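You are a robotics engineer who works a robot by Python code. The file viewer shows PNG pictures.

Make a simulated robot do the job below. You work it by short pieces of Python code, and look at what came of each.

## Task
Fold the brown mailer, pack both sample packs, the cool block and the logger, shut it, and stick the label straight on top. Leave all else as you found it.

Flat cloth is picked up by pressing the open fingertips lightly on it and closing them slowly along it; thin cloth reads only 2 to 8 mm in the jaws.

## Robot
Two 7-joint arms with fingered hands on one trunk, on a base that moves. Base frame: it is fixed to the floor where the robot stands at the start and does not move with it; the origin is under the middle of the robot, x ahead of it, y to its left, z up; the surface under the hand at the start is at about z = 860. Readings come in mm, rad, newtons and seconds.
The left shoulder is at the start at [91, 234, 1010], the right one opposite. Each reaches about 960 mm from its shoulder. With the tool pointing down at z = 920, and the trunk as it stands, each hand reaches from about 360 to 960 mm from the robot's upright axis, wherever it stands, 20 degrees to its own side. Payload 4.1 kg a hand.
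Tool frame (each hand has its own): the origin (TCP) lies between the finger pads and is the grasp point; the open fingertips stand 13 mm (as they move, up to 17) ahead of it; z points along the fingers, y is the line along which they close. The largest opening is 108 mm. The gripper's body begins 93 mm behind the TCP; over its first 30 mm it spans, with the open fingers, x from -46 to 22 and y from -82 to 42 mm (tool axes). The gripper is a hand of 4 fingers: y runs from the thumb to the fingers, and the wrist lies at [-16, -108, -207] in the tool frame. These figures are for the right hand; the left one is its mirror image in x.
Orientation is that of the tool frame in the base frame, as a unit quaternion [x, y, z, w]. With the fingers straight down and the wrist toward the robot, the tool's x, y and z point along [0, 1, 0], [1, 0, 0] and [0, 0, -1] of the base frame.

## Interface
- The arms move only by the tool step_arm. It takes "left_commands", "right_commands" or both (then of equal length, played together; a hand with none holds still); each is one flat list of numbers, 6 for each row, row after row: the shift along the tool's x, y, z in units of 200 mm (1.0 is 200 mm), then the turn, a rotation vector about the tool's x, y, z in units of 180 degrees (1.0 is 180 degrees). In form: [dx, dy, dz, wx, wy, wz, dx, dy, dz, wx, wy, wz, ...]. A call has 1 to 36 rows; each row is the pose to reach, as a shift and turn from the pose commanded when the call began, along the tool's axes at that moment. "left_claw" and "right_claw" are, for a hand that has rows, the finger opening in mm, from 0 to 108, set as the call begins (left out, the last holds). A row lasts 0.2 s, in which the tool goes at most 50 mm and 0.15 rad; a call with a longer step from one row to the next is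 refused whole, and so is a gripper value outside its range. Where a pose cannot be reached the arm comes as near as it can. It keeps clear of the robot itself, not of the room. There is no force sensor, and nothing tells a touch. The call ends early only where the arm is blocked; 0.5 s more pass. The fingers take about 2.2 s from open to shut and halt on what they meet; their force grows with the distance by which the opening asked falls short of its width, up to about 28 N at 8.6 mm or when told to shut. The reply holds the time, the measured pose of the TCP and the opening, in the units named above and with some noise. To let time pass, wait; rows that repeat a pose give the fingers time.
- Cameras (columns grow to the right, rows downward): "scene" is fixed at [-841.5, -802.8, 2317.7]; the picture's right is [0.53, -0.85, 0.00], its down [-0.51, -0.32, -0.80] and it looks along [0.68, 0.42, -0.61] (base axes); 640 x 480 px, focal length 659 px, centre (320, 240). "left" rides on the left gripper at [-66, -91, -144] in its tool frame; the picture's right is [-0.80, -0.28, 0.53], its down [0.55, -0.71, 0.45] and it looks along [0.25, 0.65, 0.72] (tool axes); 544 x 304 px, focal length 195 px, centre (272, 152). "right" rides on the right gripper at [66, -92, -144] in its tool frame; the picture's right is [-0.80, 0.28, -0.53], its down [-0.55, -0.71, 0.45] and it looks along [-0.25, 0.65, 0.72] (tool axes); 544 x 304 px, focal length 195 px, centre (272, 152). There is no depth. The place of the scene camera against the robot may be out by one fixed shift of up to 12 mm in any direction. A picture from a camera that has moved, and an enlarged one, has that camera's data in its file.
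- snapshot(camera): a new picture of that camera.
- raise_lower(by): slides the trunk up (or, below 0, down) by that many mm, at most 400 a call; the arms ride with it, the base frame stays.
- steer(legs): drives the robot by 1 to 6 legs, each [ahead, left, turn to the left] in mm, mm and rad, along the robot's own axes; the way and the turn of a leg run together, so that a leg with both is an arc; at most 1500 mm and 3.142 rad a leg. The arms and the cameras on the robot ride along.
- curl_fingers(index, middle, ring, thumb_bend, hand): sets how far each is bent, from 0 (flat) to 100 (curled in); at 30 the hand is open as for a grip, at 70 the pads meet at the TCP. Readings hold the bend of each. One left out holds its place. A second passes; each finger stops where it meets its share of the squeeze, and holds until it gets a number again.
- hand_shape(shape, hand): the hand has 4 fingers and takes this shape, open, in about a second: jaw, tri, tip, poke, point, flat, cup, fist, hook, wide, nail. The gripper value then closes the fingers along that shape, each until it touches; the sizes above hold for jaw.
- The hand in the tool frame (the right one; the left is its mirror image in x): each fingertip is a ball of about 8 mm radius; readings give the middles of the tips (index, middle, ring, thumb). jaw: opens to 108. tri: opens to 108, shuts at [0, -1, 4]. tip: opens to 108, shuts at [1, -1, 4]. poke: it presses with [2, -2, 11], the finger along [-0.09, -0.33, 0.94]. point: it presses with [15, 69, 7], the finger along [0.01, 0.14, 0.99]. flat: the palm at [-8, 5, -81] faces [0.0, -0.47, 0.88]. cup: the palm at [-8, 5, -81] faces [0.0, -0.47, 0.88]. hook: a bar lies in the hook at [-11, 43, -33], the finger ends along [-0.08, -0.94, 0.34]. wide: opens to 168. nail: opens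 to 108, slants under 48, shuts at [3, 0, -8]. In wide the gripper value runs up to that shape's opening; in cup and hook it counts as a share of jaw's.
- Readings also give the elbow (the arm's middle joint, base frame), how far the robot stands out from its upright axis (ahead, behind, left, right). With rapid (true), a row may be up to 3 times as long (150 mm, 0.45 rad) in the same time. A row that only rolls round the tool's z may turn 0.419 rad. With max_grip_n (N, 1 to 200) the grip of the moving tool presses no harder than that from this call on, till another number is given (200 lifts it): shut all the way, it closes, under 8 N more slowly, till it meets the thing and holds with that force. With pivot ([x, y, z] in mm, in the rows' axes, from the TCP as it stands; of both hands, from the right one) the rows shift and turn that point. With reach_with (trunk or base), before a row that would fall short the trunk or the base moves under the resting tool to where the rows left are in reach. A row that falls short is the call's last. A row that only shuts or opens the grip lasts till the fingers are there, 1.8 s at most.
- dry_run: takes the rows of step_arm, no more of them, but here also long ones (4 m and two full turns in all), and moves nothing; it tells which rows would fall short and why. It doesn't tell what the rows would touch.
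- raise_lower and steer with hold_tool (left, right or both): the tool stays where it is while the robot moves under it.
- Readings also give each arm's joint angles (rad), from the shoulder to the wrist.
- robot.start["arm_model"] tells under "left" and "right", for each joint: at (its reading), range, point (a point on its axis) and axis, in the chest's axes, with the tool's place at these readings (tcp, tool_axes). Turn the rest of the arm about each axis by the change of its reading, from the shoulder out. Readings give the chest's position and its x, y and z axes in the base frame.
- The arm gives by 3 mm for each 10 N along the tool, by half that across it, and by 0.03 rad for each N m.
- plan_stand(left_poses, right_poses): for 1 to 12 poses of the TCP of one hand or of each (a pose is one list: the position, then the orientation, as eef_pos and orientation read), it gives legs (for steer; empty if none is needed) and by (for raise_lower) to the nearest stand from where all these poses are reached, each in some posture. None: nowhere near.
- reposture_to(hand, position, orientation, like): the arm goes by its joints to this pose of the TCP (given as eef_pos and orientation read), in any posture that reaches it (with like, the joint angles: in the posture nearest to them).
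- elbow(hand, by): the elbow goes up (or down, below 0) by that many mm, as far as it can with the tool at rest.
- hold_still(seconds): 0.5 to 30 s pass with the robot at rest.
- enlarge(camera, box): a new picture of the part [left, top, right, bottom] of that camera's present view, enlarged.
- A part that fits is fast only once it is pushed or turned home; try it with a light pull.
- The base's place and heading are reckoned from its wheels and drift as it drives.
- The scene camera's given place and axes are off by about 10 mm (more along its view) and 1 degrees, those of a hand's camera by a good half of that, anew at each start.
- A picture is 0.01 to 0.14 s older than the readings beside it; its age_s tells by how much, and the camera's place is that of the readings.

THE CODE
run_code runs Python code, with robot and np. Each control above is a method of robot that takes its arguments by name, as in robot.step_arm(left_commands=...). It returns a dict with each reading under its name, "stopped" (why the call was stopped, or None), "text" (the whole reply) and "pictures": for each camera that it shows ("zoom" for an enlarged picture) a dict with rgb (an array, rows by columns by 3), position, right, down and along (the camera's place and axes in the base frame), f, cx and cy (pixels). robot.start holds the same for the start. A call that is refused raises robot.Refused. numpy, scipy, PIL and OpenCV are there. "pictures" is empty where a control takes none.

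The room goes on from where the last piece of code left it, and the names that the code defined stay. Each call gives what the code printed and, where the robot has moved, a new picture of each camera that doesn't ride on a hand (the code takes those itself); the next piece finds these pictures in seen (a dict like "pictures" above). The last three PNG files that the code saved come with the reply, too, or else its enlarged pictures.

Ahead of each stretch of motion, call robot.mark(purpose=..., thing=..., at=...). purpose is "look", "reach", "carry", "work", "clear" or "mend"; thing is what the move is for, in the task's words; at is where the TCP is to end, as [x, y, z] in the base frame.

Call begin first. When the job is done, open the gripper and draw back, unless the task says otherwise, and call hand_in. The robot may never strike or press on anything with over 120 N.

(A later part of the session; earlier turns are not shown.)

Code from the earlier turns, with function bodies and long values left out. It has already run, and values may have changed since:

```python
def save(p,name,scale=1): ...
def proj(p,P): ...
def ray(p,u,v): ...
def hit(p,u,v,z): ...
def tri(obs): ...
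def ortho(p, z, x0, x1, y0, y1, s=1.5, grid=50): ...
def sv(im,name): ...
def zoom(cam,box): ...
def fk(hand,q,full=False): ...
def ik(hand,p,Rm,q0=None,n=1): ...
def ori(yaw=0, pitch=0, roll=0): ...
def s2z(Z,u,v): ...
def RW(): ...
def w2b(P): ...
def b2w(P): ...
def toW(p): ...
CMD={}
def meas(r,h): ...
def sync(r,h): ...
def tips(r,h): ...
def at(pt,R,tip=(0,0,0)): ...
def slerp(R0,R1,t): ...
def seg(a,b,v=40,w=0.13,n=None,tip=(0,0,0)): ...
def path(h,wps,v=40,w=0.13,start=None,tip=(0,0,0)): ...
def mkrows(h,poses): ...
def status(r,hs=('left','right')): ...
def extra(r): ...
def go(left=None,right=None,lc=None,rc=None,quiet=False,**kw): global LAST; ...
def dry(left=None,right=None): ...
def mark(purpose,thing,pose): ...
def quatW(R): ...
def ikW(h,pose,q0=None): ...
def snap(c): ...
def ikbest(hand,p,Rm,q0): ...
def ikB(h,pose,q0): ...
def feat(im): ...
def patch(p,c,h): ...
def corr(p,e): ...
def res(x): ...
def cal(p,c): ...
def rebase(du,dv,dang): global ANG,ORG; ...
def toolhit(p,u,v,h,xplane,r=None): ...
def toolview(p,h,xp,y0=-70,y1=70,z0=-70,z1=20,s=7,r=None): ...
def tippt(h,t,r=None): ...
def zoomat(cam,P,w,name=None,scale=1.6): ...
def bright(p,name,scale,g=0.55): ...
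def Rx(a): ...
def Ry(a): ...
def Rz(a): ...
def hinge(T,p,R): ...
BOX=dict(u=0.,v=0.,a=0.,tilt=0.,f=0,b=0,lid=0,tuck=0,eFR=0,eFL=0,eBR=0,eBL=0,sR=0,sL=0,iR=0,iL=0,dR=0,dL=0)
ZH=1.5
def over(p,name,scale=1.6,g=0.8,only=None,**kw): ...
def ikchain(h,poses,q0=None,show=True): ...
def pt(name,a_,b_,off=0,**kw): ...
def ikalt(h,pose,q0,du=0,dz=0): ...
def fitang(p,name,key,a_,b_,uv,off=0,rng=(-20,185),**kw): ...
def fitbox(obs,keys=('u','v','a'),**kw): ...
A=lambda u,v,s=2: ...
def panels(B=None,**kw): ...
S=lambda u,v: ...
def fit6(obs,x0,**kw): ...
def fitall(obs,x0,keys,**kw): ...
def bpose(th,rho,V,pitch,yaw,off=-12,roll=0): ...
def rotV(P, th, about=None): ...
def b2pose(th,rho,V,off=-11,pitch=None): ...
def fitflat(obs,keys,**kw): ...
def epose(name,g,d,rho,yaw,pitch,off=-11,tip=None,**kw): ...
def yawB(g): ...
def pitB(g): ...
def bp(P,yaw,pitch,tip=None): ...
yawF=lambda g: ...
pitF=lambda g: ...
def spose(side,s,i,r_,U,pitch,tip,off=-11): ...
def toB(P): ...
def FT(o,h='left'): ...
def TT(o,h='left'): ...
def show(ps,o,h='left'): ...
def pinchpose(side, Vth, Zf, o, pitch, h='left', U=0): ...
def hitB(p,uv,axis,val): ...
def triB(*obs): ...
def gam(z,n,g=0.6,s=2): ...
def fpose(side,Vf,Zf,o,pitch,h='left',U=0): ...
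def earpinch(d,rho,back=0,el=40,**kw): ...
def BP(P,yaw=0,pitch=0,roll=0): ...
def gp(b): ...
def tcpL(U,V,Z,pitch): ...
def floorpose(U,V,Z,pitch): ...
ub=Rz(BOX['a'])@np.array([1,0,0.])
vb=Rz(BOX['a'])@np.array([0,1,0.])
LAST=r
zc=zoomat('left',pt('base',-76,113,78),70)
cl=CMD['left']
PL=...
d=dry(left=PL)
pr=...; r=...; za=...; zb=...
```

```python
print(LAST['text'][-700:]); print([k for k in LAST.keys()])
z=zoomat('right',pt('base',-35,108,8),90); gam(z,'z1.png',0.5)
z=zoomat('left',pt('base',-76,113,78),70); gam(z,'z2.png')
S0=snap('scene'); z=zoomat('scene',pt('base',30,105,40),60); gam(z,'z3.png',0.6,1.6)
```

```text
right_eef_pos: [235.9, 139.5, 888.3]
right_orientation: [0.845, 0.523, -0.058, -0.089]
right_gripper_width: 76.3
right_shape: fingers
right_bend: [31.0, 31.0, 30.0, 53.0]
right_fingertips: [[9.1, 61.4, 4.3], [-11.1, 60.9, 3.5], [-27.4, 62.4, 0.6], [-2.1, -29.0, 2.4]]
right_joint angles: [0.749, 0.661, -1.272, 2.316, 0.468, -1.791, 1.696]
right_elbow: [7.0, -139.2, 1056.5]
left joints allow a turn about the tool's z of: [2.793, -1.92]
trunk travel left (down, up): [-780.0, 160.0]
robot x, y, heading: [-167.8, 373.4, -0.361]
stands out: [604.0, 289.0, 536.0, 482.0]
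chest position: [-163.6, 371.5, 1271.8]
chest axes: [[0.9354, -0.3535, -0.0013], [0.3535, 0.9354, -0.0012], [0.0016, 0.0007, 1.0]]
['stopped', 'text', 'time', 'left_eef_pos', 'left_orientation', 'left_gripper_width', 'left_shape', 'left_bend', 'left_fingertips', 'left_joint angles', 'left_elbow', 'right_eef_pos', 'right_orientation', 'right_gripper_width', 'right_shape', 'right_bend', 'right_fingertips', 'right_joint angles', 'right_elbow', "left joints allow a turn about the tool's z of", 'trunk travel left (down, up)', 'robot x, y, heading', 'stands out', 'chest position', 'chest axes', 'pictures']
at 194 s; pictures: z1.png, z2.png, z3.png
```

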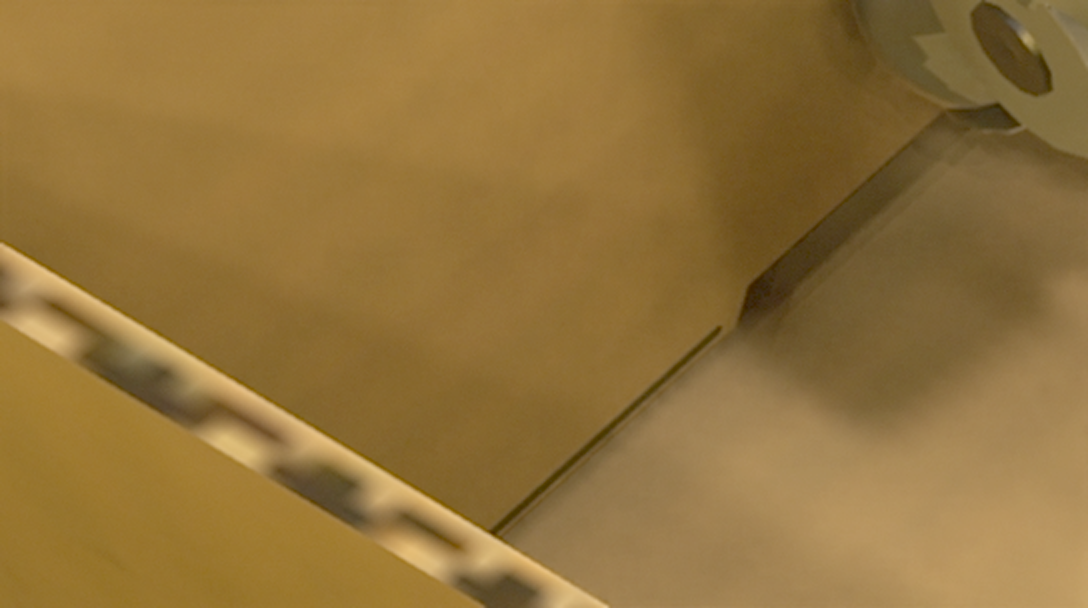

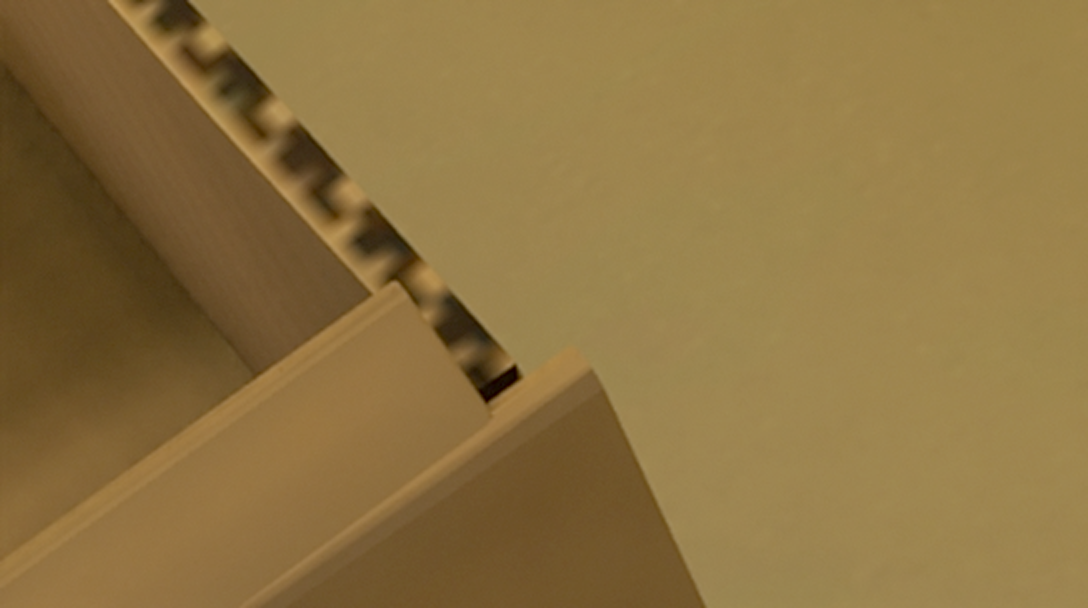

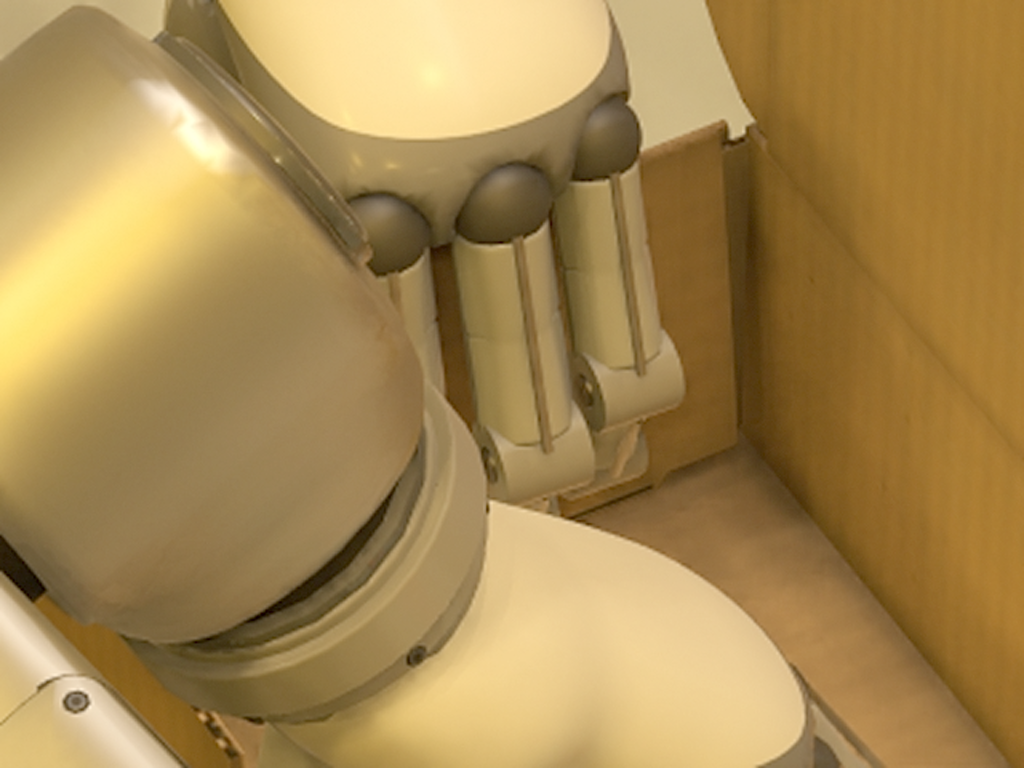

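```python
PL=[tcpL(3,V,Z,p) for V,Z,p in((111,18,-3),(110.5,15,-6),(110,12,-9),(110,10,-12))]
d=dry(left=PL)
if 'every row' in d['text']:
    mark('work','mailer left inner wall tabs',PL[-1])
    r=go(left=PL)
    print([toB(x).round(1) for x in tips(LAST,'left')])
    z=zoomat('right',pt('base',-35,108,8),90); gam(z,'z1.png',0.5)
    za=zoomat('right',pt('base',-76,113,78),110); gam(za,'za.png')
    pl=cal(snap('left'),'left'); gam(pl,'o2.png',0.6)
```

```text
dry: every row is in reach
left fingertips at the last pose, as now bent (base frame): [[337.0, 245.0, 866.0], [354.0, 237.0, 866.0], [369.0, 227.0, 870.0], [354.0, 261.0, 872.0]]
>> left joints allow a turn about the tool's z of: [2.618, -1.571]
t 194.9 stopped None
left pos [-149.2   80.5   19.6] err [1.2 1.9 9.6] rot [-0.8 -0.4  0.4] open 16.7 q [ 1.11  0.82 -1.4   1.99  1.35 -0.94 -0.3 ]
   tips tool [[-8.6, 8.8, -0.5], [9.6, 11.0, 1.2], [27.0, 11.9, -1.0], [-0.5, -10.2, 1.2]] 
   tips W [[-158.6, 72.8, 18.3], [-140.7, 69.0, 16.3], [-123.6, 65.8, 18.5], [-148.5, 90.8, 20.4]]
[array([ -4.5, 103.3,  18.3]), array([ 13.7, 101.5,  16.3]), array([ 31.1, 100.3,  18.5]), array([  3.4, 122.3,  20.4])]
at 195 s; pictures: scene, z1.png, za.png, o2.png
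```

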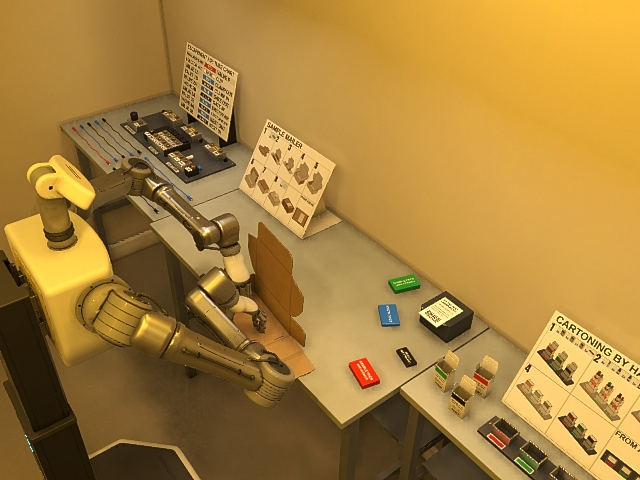

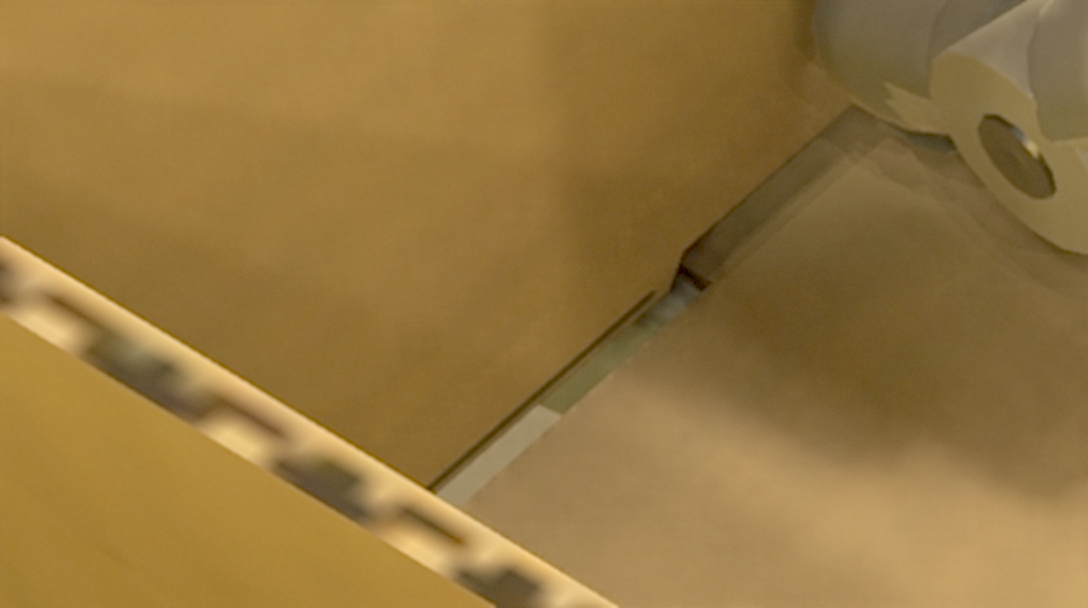

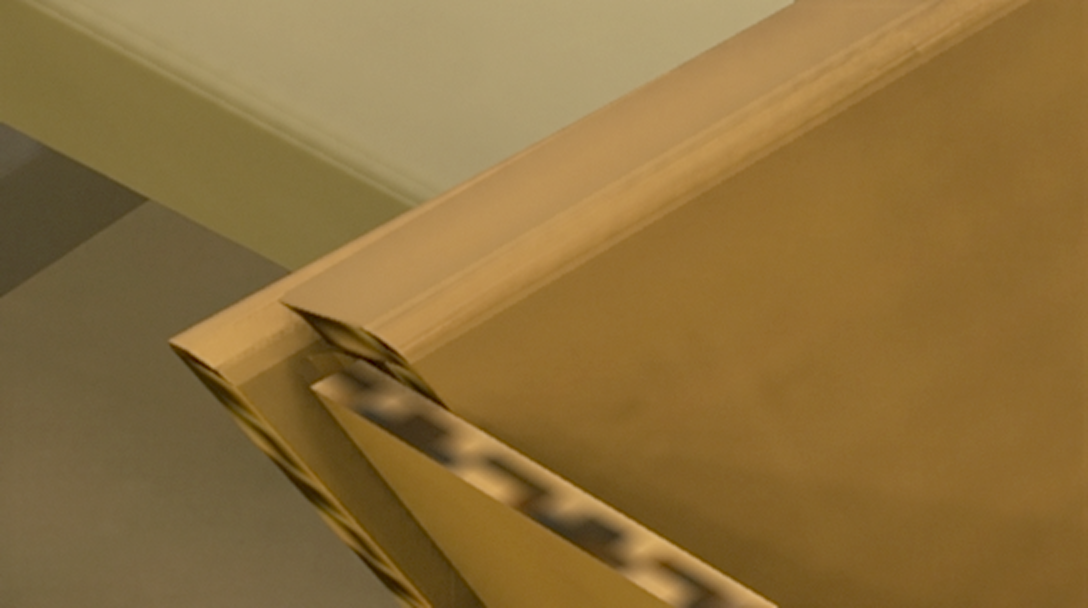

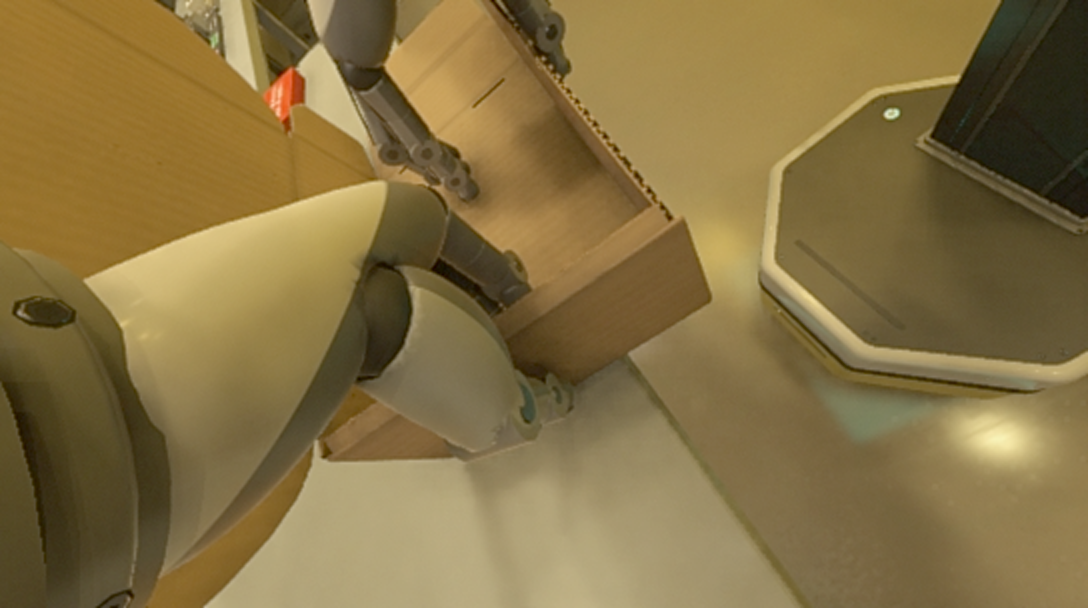

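```python
S0=snap('scene'); z=zoomat('scene',pt('base',0,111,90),60); gam(z,'z3.png',0.6,1.6)
z=zoomat('left',pt('base',-5,113,80),130); gam(z,'z2.png',0.5)
p,R=meas(LAST,'left'); print('top in tool',R.T@(pt('base',3,111,82-ZH)-p))
z=zoomat('right',pt('base',0,111,80),130); gam(z,'z1.png',0.5)
```

```text
top in tool [ -0.50178061 -11.21299041 -61.39906435]
at 195 s; pictures: z3.png, z2.png, z1.png
```

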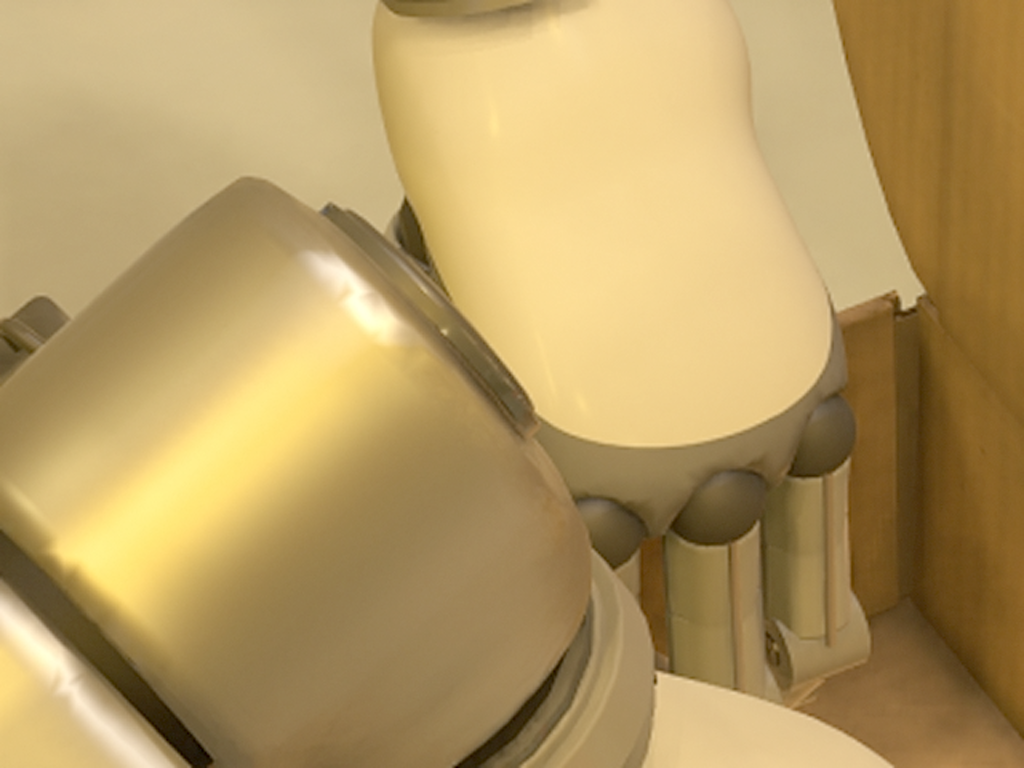

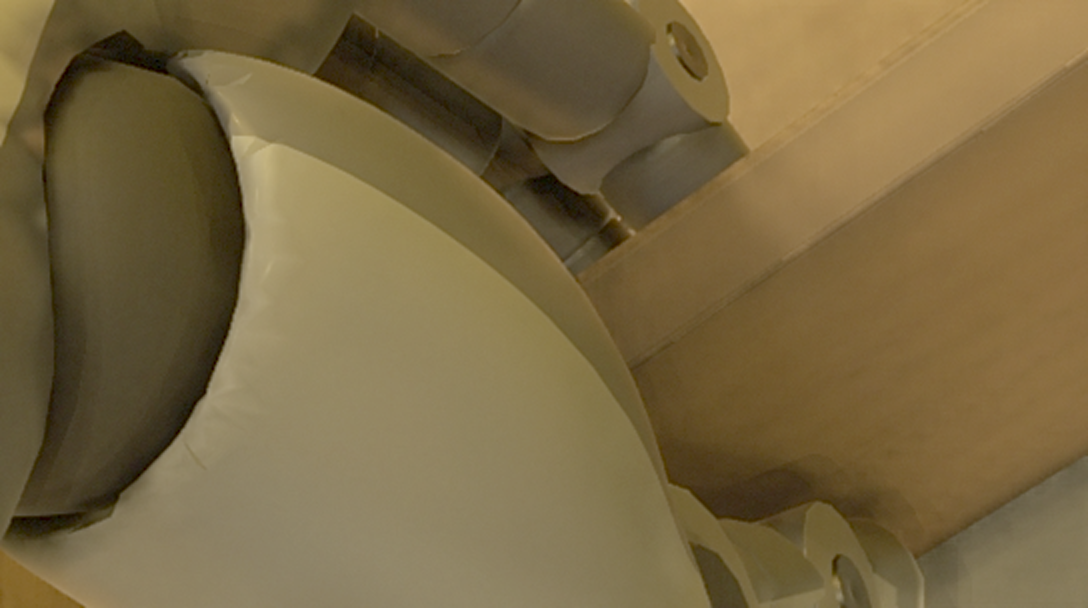

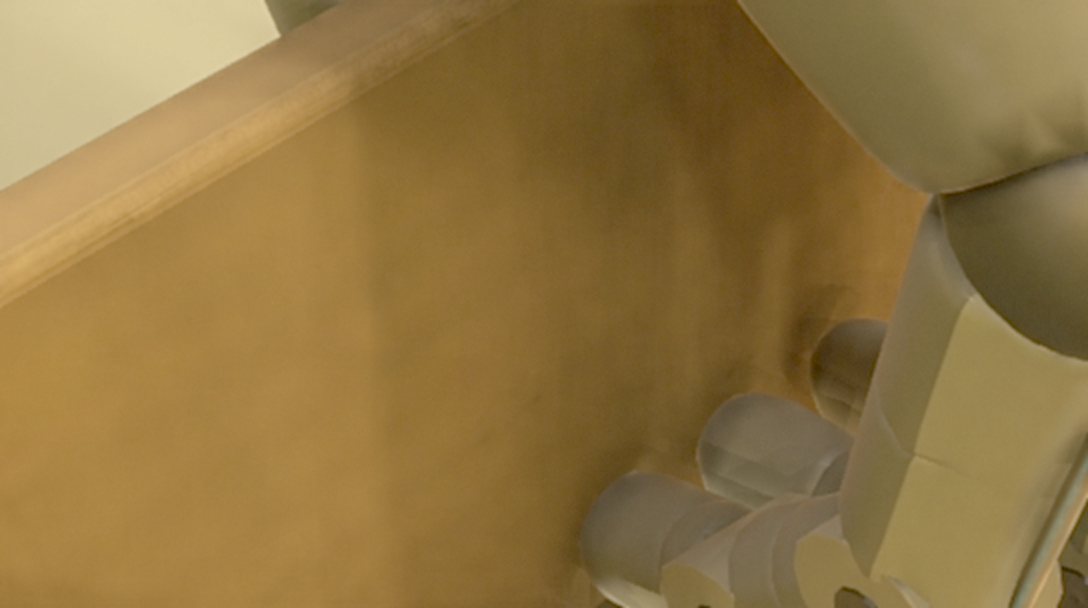

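```python
p,R=meas(LAST,'left')
p0=np.array([-151.3,63.7,69.]); R0=ori(-96,12.4)
Tm=R0@R.T
pic0=dict(pl); pic0['position']=p0+Tm@(pl['position']-p)
for k in('right','down','along'): pic0[k]=Tm@pl[k]
pR=np.array([-220.4,-65.8,27.]); RR=meas(LAST,'right')[1]
def toolR(uv,x=-3):
    o,d=ray(pic0,*uv); o=RR.T@(o-pR); d=RR.T@d; t=(x-o[0])/d[0]; return (o+t*d).round(0)
for n,uv in [('palm junction',(524,132)),('meta',(535,143)),('meta',(550,149)),('meta',(572,153)),('meta',(595,153)),('MCP',(612,133)),('IP',(643,170)),('tip',(648,197)),('meta top',(560,94)),('palm',(520,160)),('palm',(517,200)),('idx knuckle',(497,215))]:
    print(n,toolR(A(*uv)),toolR(A(*uv),8))
```

```text
palm junction [ -3. -14. -95.] [  8. -15. -98.]
meta [ -3. -13. -86.] [  8. -15. -89.]
meta [ -3. -17. -75.] [  8. -18. -79.]
meta [ -3. -25. -62.] [  8. -25. -66.]
meta [ -3. -35. -50.] [  8. -35. -54.]
MCP [ -3. -51. -50.] [  8. -51. -55.]
IP [ -3. -49. -14.] [  8. -49. -20.]
tip [ -3. -39.   5.] [  8. -39.  -2.]
meta top [ -3. -45. -93.] [  8. -45. -96.]
palm [ -3.   1. -86.] [  8.  -1. -89.]
palm [ -3.  24. -70.] [  8.  21. -74.]
idx knuckle [ -3.  41. -74.] [  8.  38. -77.]
at 195 s; pictures: none, as the robot has not moved
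```

```python
PTR=np.array([14.8,68,0.])
def pointR(U,V,Z,yaw=5,pitch=6,roll=0): return at(pt('base',U,V,Z-ZH),ori(BOX['a']+yaw,pitch,roll),PTR)
cr=CMD['right']
hov=pointR(-44,100,122)
wpR=[(cr[0]+[0,0,14],cr[1],14),(cr[0]-9*ub+[0,0,34],cr[1],22),floorpose(-8,-35,85,-12)+(45,),floorpose(-35,20,122,-3)+(45,),hov+(40,)]
PR=path('right',wpR); print(len(PR))
PL=path('left',[tcpL(3,111,10,2)],w=0.05)
ikchain('right',[PR[4],PR[6],hov,pointR(-40,109,80)])
d=dry(left=PL,right=PR+[pointR(-40,109,80)])
```

```text
8
   [-248.  -28.  115.] e0 margin 0.00 j4 [ 1.37  0.69 -1.68  2.51  0.75 -1.67  2.26]
   [-263.   31.  122.] e0 margin 0.02 j4 [ 1.65  0.45 -1.9   2.49  0.74 -1.67  2.57]
   [-266.   61.  115.] e0 margin 0.07 j4 [ 1.72  0.32 -1.97  2.44  0.71 -1.67  2.66]
   [-261.   70.   73.] e0 margin 0.17 j4 [ 1.64  0.26 -2.03  2.35  0.63 -1.66  2.65]
dry: every row is in reach
left fingertips at the last pose, as now bent (base frame): [[341.0, 249.0, 872.0], [356.0, 239.0, 871.0], [371.0, 231.0, 873.0], [355.0, 263.0, 870.0]]
right fingertips at the last pose, as now bent (base frame): [[304.0, 268.0, 936.0], [297.0, 250.0, 937.0], [292.0, 234.0, 939.0], [217.0, 291.0, 928.0]]
at 195 s; pictures: scene
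```

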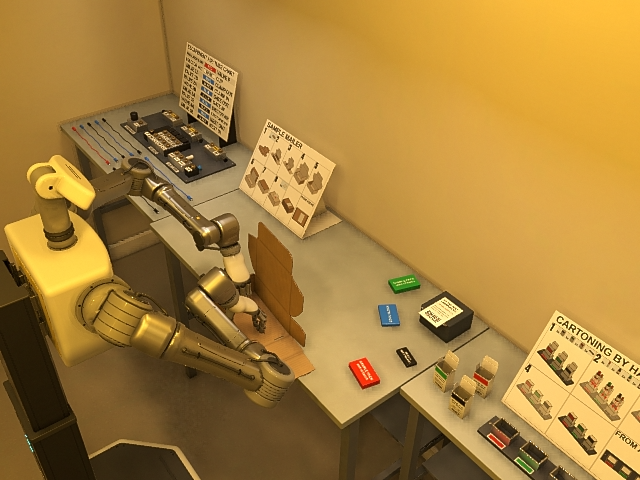

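```python
hov=pointR(-44,100,114,-5,3)
wpR=[(cr[0]+[0,0,14],cr[1],14),(cr[0]-9*ub+[0,0,28],cr[1],20),floorpose(-25,-10,50,-12)+(40,),floorpose(-48,40,72,-5)+(40,),pointR(-48,72,104,-4,0)+(40,),hov+(35,)]
PR=path('right',wpR); print(len(PR))
ikchain('right',PR[1::2]+[pointR(-40,109,80,-5,3)])
d=dry(left=PL,right=PR+[pointR(-40,109,80,-5,3)])
if 'every row' in d['text']:
    mark('reach','mailer left wall top',hov)
    r=go(left=PL,right=PR)
    r=robot.hand_shape(shape='point',hand='right'); LAST=r; extra(r); status(r,['right'])
    print([toB(x).round(1) for x in tips(LAST,'left')],[toB(x).round(1) for x in tips(LAST,'right')])
    pl=cal(snap('left'),'left'); pr=cal(snap('right'),'right')
    BOX.update(f=92,b=88,iL=180,sL=90,eFL=90,eBL=90)
    over(pl,'o2.png',2,g=0.6); over(pr,'o3.png',2,g=0.7)
    zc=zoomat('left',pt('base',-60,111,85),110); gam(zc,'zc.png')
```

```text
8
   [-232.  -68.   49.] e0 margin 0.13 j4 [ 0.97  0.76 -1.44  2.38  0.63 -1.68  1.89]
   [-251.  -31.   67.] e0 margin 0.09 j4 [ 1.18  0.68 -1.62  2.42  0.69 -1.67  2.12]
   [-270.   22.   81.] e0 margin 0.08 j4 [ 1.47  0.48 -1.85  2.43  0.72 -1.67  2.47]
   [-268.   73.  110.] e0 margin 0.14 j4 [ 1.69  0.27 -1.87  2.37  0.9  -1.72  2.73]
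   [-263.   82.   76.] e0 margin 0.22 j4 [ 1.62  0.23 -1.91  2.29  0.83 -1.71  2.72]
dry: every row is in reach
left fingertips at the last pose, as now bent (base frame): [[341.0, 249.0, 872.0], [356.0, 239.0, 871.0], [371.0, 231.0, 873.0], [355.0, 263.0, 870.0]]
right fingertips at the last pose, as now bent (base frame): [[304.0, 270.0, 936.0], [293.0, 253.0, 937.0], [286.0, 239.0, 939.0], [221.0, 307.0, 933.0]]
>> left joints allow a turn about the tool's z of: [2.967, -1.047]
>> right joints allow a turn about the tool's z of: [0.349, -3.665]
t 197.8 stopped None
left pos [-148.3   80.1   19.3] err [1.9 0.5 9.3] rot [-0.5 -0.3  0.3] open 17.3 q [ 1.    0.89 -1.31  1.97  1.53 -0.76 -0.55]
   tips tool [[-8.2, 13.1, 1.8], [10.4, 13.2, 1.8], [28.7, 12.8, -1.2], [-1.4, -7.0, -0.6]] 
   tips W [[-157.9, 67.9, 18.0], [-139.5, 65.7, 18.1], [-121.2, 64.3, 21.2], [-149.0, 87.2, 19.6]]
right pos [-267.1   73.5  111.9] err [0.6 0.2 1.5] rot [-0.1  0.2  0.1] open 71.1 q [ 1.4   0.28 -1.69  2.37  0.77 -2.    2.53]
   tips tool [[9.1, 61.4, 4.3], [-9.6, 65.8, 3.6], [-27.4, 62.4, 0.6], [-0.6, -24.0, 2.0]] 
   tips W [[-205.0, 70.1, 110.6], [-204.4, 50.9, 111.6], [-211.4, 34.2, 114.4], [-290.6, 77.6, 108.7]]
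t 199.4 stopped None
right pos [-267.2   73.8  111.5] err [0.5 0.5 1.1] rot [-0.1  0.2  0.1] open 0.0 q [ 1.4   0.28 -1.69  2.37  0.77 -2.    2.53]
   tips tool [[14.3, 73.7, -2.8], [-11.4, -7.9, -58.7], [-27.0, -10.3, -64.7], [11.5, 36.3, -28.8]] 
   tips W [[-192.3, 73.2, 117.9], [-280.0, 64.9, 169.8], [-285.7, 50.1, 175.7], [-230.7, 78.2, 142.0]]
[array([-3.4, 98.4, 18. ]), array([15.2, 98.4, 18.1]), array([33.5, 99. , 21.2]), array([  3.3, 118.6,  19.6])] [array([-38. ,  99.7, 117.9]), array([-124.2,   81.4,  169.8]), array([-128.2,   66.1,  175.7]), array([-76.8, 100.3, 142. ])]
at 199 s; pictures: scene, o2.png, o3.png, zc.png
```

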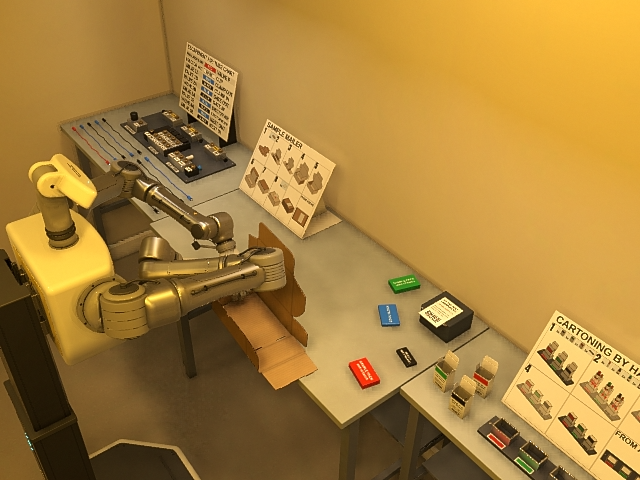

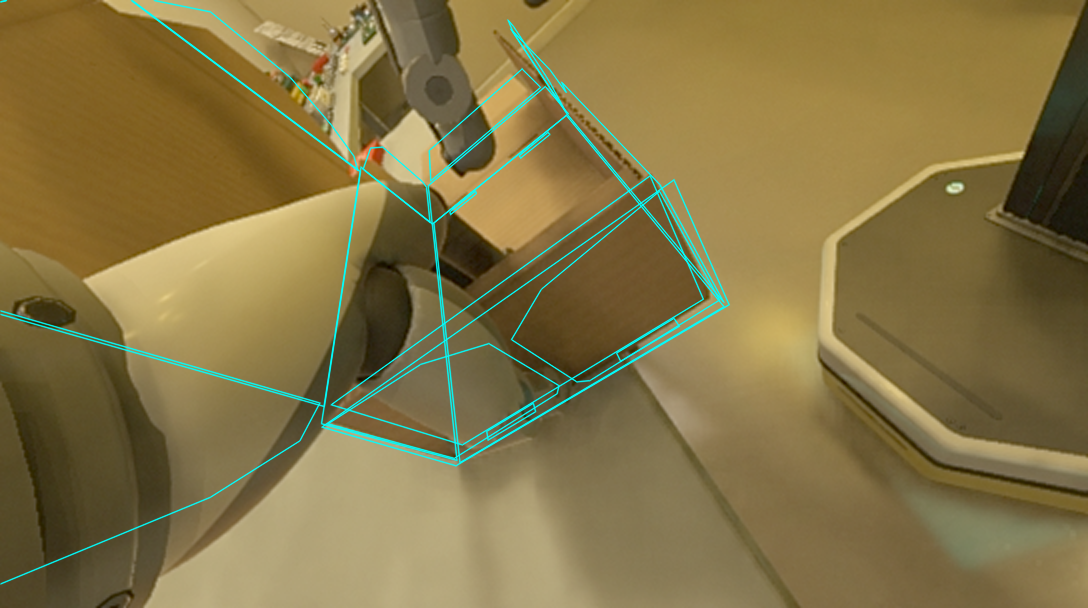

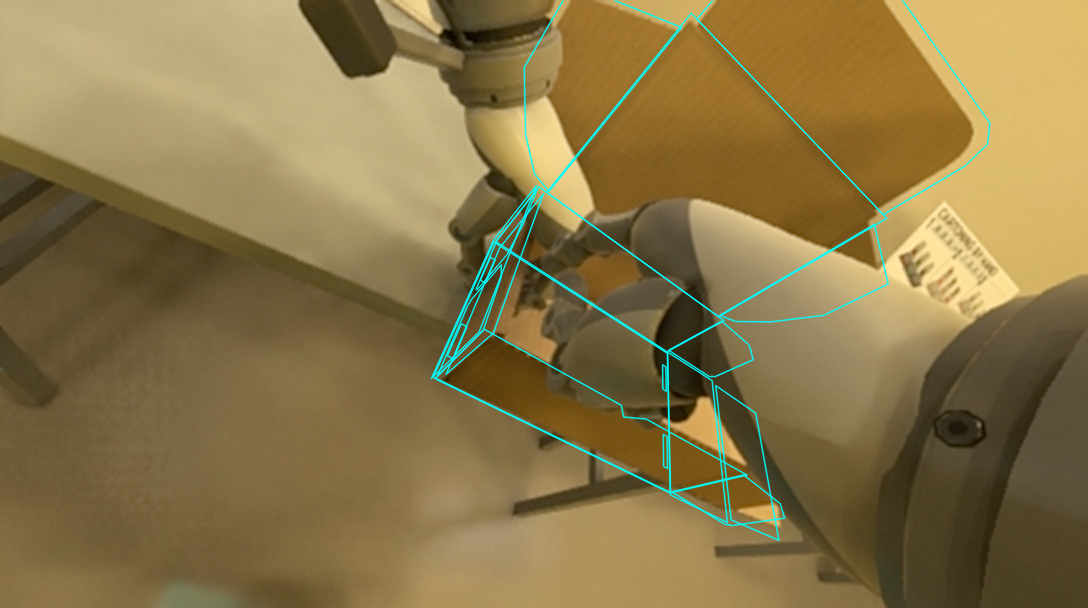

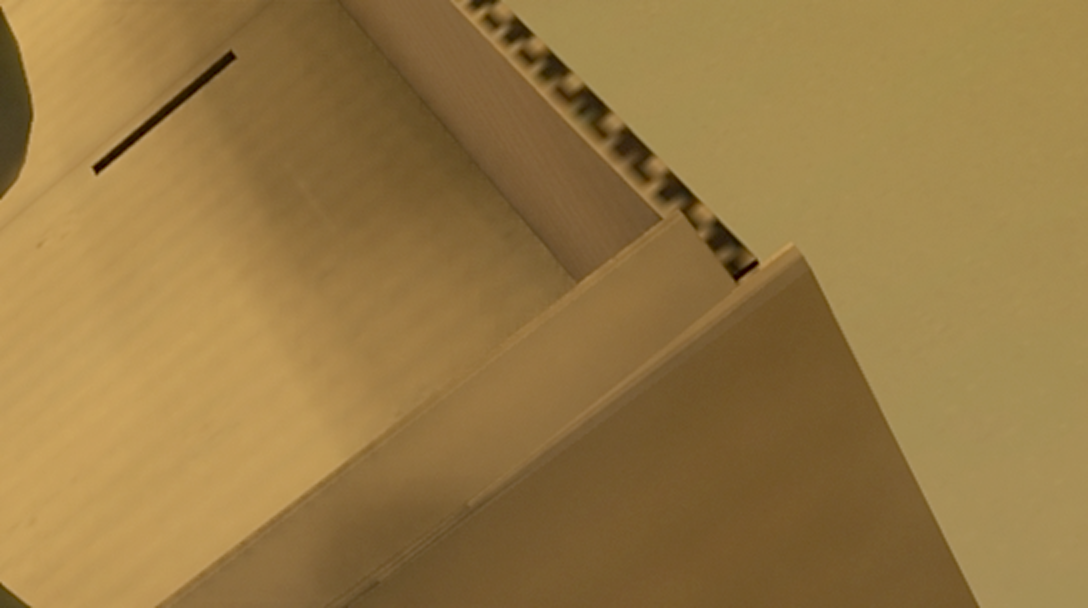

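```python
za=zoomat('right',pt('base',-60,108,80),70); gam(za,'za.png',0.5)
```

```text
at 199 s; pictures: za.png
```

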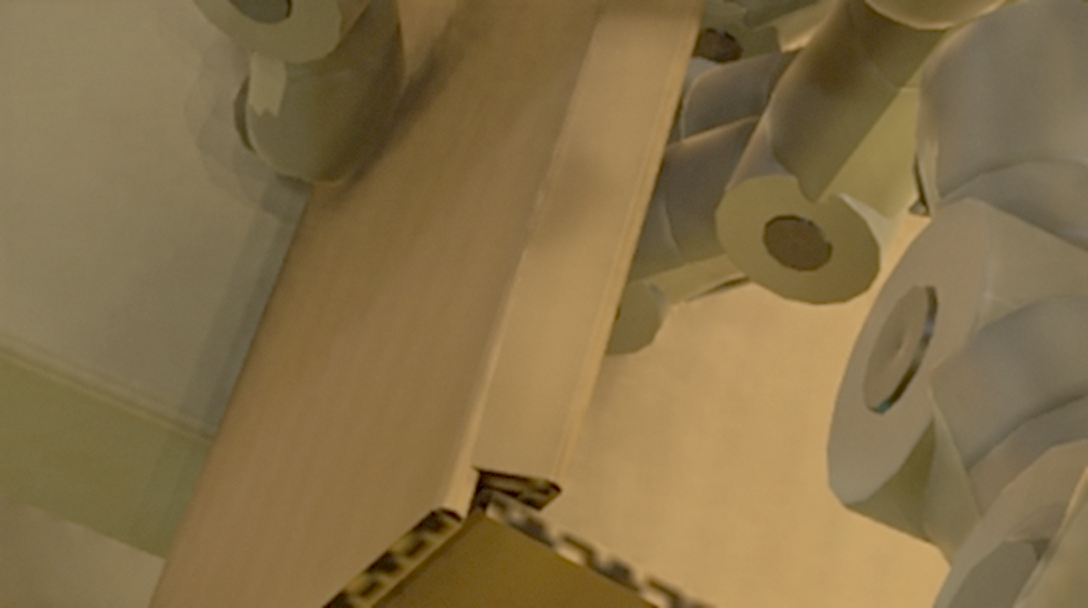

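```python
for n,a_,c_ in [('strip inner top',(556,484),(680,213)),('strip outer top',(476,468),(740,290)),('outer top out',(436,512),(806,262)),('fw top out',(472,516),(757,262))]:
    X,e=tri([(za,*A(*a_)),(zc,*A(*c_))]); print(n,toB(X).round(1),np.round(e,1))
for uv in [(556,484),(620,290),(700,10)]: print(hitB(za,A(*uv),2,80),hitB(za,A(*uv),2,82))
for uv in [(680,213),(400,415),(160,605)]: print(hitB(zc,A(*uv),2,80),hitB(zc,A(*uv),2,82))
```

```text
strip inner top [-70.9 101.9  79.5] [0.7 0.7]
strip outer top [-71.  107.4  76. ] [0.4 0.4]
outer top out [-75.4 108.6  75.4] [0.8 0.8]
fw top out [-73.5 105.5  74.9] [1.1 1.1]
[-72.  102.6  80. ] [-73.5 103.3  82. ]
[-52.4 102.6  80. ] [-54.1 103.3  82. ]
[-20.6 103.7  80. ] [-22.7 104.4  82. ]
[-70.5 101.7  80. ] [-70.1 104.5  82. ]
[-48.4 101.3  80. ] [-48.6 104.1  82. ]
[-27.4 102.6  80. ] [-28.1 105.3  82. ]
at 199 s; pictures: none, as the robot has not moved
```

```python
PR=[pointR(U,V,Z,-5,3) for U,V,Z in((-42,102.5,102),(-41,103.5,92),(-41,103.5,85),(-41,103.5,79),(-41,103.3,74),(-41,103,71))]
mark('work','mailer left wall top',PR[-1])
r=go(right=PR)
print([toB(x).round(1) for x in tips(LAST,'left')],[toB(x).round(1) for x in tips(LAST,'right')])
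za=zoomat('right',pt('base',-55,105,80),90); gam(za,'za.png',0.5)
zc=zoomat('left',pt('base',-55,105,82),110); gam(zc,'zc.png')
S0=snap('scene'); z=zoomat('scene',pt('base',0,100,30),70); gam(z,'z3.png',0.6,1.6)
```

```text
>> right joints allow a turn about the tool's z of: [0.349, -3.316]
t 201.1 stopped None
right pos [-265.1   79.3   75.8] err [-0.7  3.4  8.4] rot [ 0.2 -2.5  0.1] open 0.0 q [ 1.44  0.24 -1.83  2.31  0.7  -1.92  2.62]
   tips tool [[14.1, 70.2, -2.1], [-11.0, -9.1, -61.3], [-26.8, -11.0, -67.0], [11.0, 33.2, -28.1]] 
   tips W [[-194.0, 79.1, 84.6], [-281.9, 70.8, 135.8], [-287.5, 55.7, 141.2], [-233.2, 83.6, 107.0]]
[array([-3.5, 98.7, 17.5]), array([14.7, 98. , 17.3]), array([32.1, 98.8, 20. ]), array([  3.2, 118.9,  19.1])] [array([-40.4, 105.5,  84.6]), array([-126.8,   87.1,  135.8]), array([-130.6,   71.5,  141.2]), array([-79.8, 105.5, 107. ])]
at 201 s; pictures: scene, za.png, zc.png, z3.png
```

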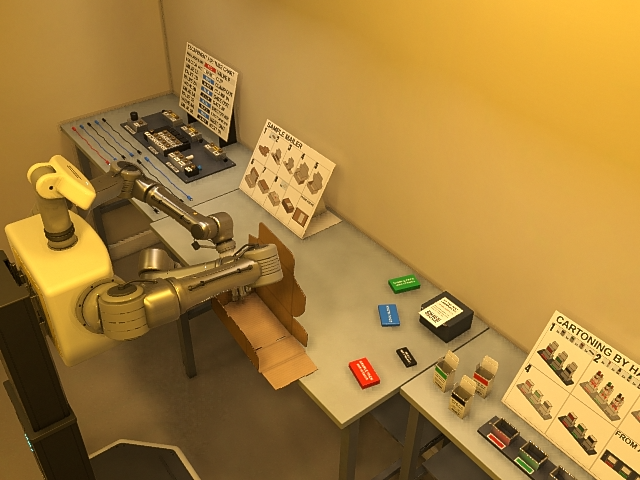

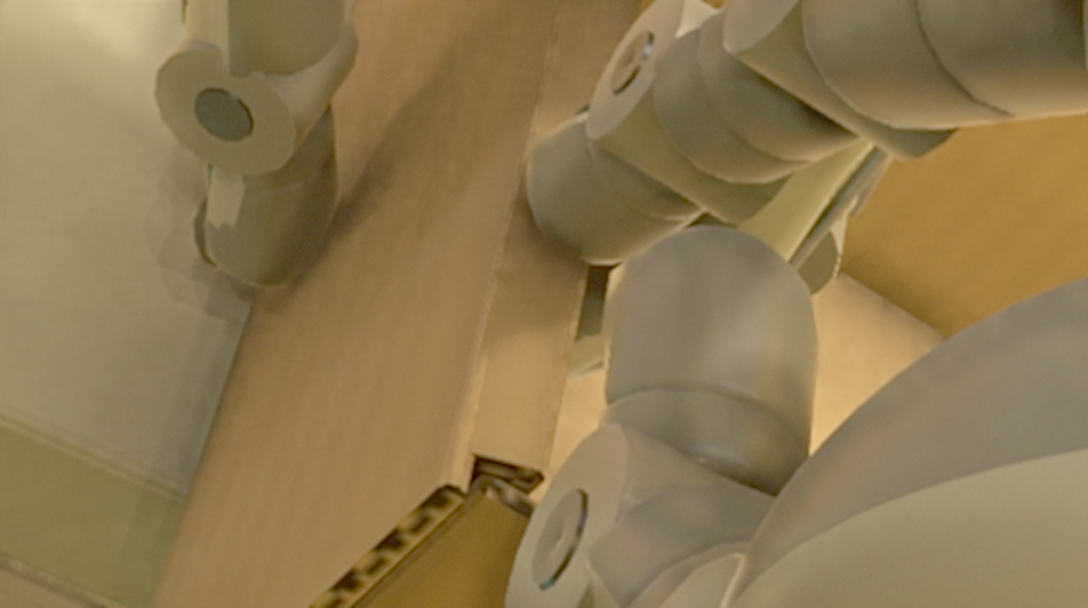

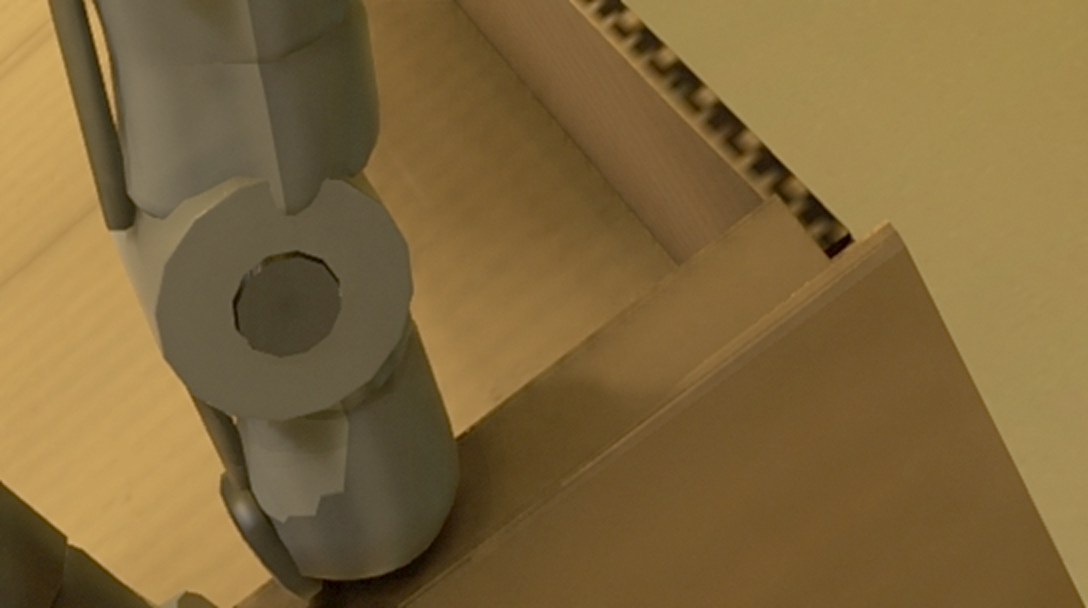

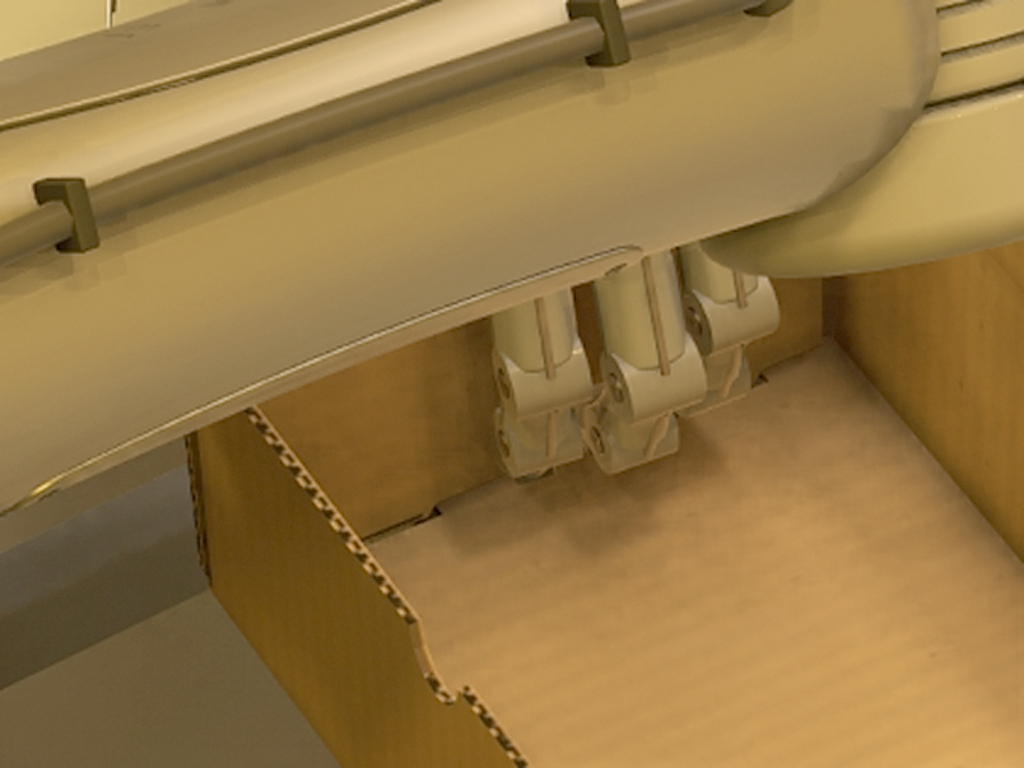

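```python
PR=[pointR(U,V,Z,-5,3) for U,V,Z in((-41,101,68),(-41,99.5,65),(-41,99,63))]
mark('work','mailer left wall top',PR[-1])
r=go(right=PR)
print([toB(x).round(1) for x in tips(LAST,'left')],[toB(x).round(1) for x in tips(LAST,'right')])
za=zoomat('right',pt('base',-55,105,80),90); gam(za,'za.png',0.5)
zc=zoomat('left',pt('base',-55,105,82),110); gam(zc,'zc.png')
S0=snap('scene'); z=zoomat('scene',pt('base',0,100,10),50); gam(z,'z3.png',0.6,1.6)
```

```text
>> right joints allow a turn about the tool's z of: [0.349, -3.316]
t 202.2 stopped None
right pos [-265.3   76.    73.8] err [-0.5  4.1 14.4] rot [ 0.5 -4.1  0.4] open 0.0 q [ 1.43  0.24 -1.86  2.31  0.66 -1.94  2.63]
   tips tool [[16.5, 72.3, -2.2], [-11.0, -9.1, -61.3], [-26.8, -11.0, -67.0], [11.0, 33.2, -28.1]] 
   tips W [[-192.0, 78.1, 85.1], [-283.9, 67.0, 133.3], [-289.5, 51.9, 138.3], [-234.3, 80.4, 106.0]]
[array([-3.5, 98.7, 17.5]), array([14.7, 98. , 17.3]), array([32.5, 98.2, 19.9]), array([  3.2, 118.9,  19.1])] [array([-38.3, 104.7,  85.1]), array([-128.3,   83.1,  133.3]), array([-132.1,   67.5,  138.3]), array([-80.6, 102.1, 106. ])]
at 202 s; pictures: scene, za.png, zc.png, z3.png
```

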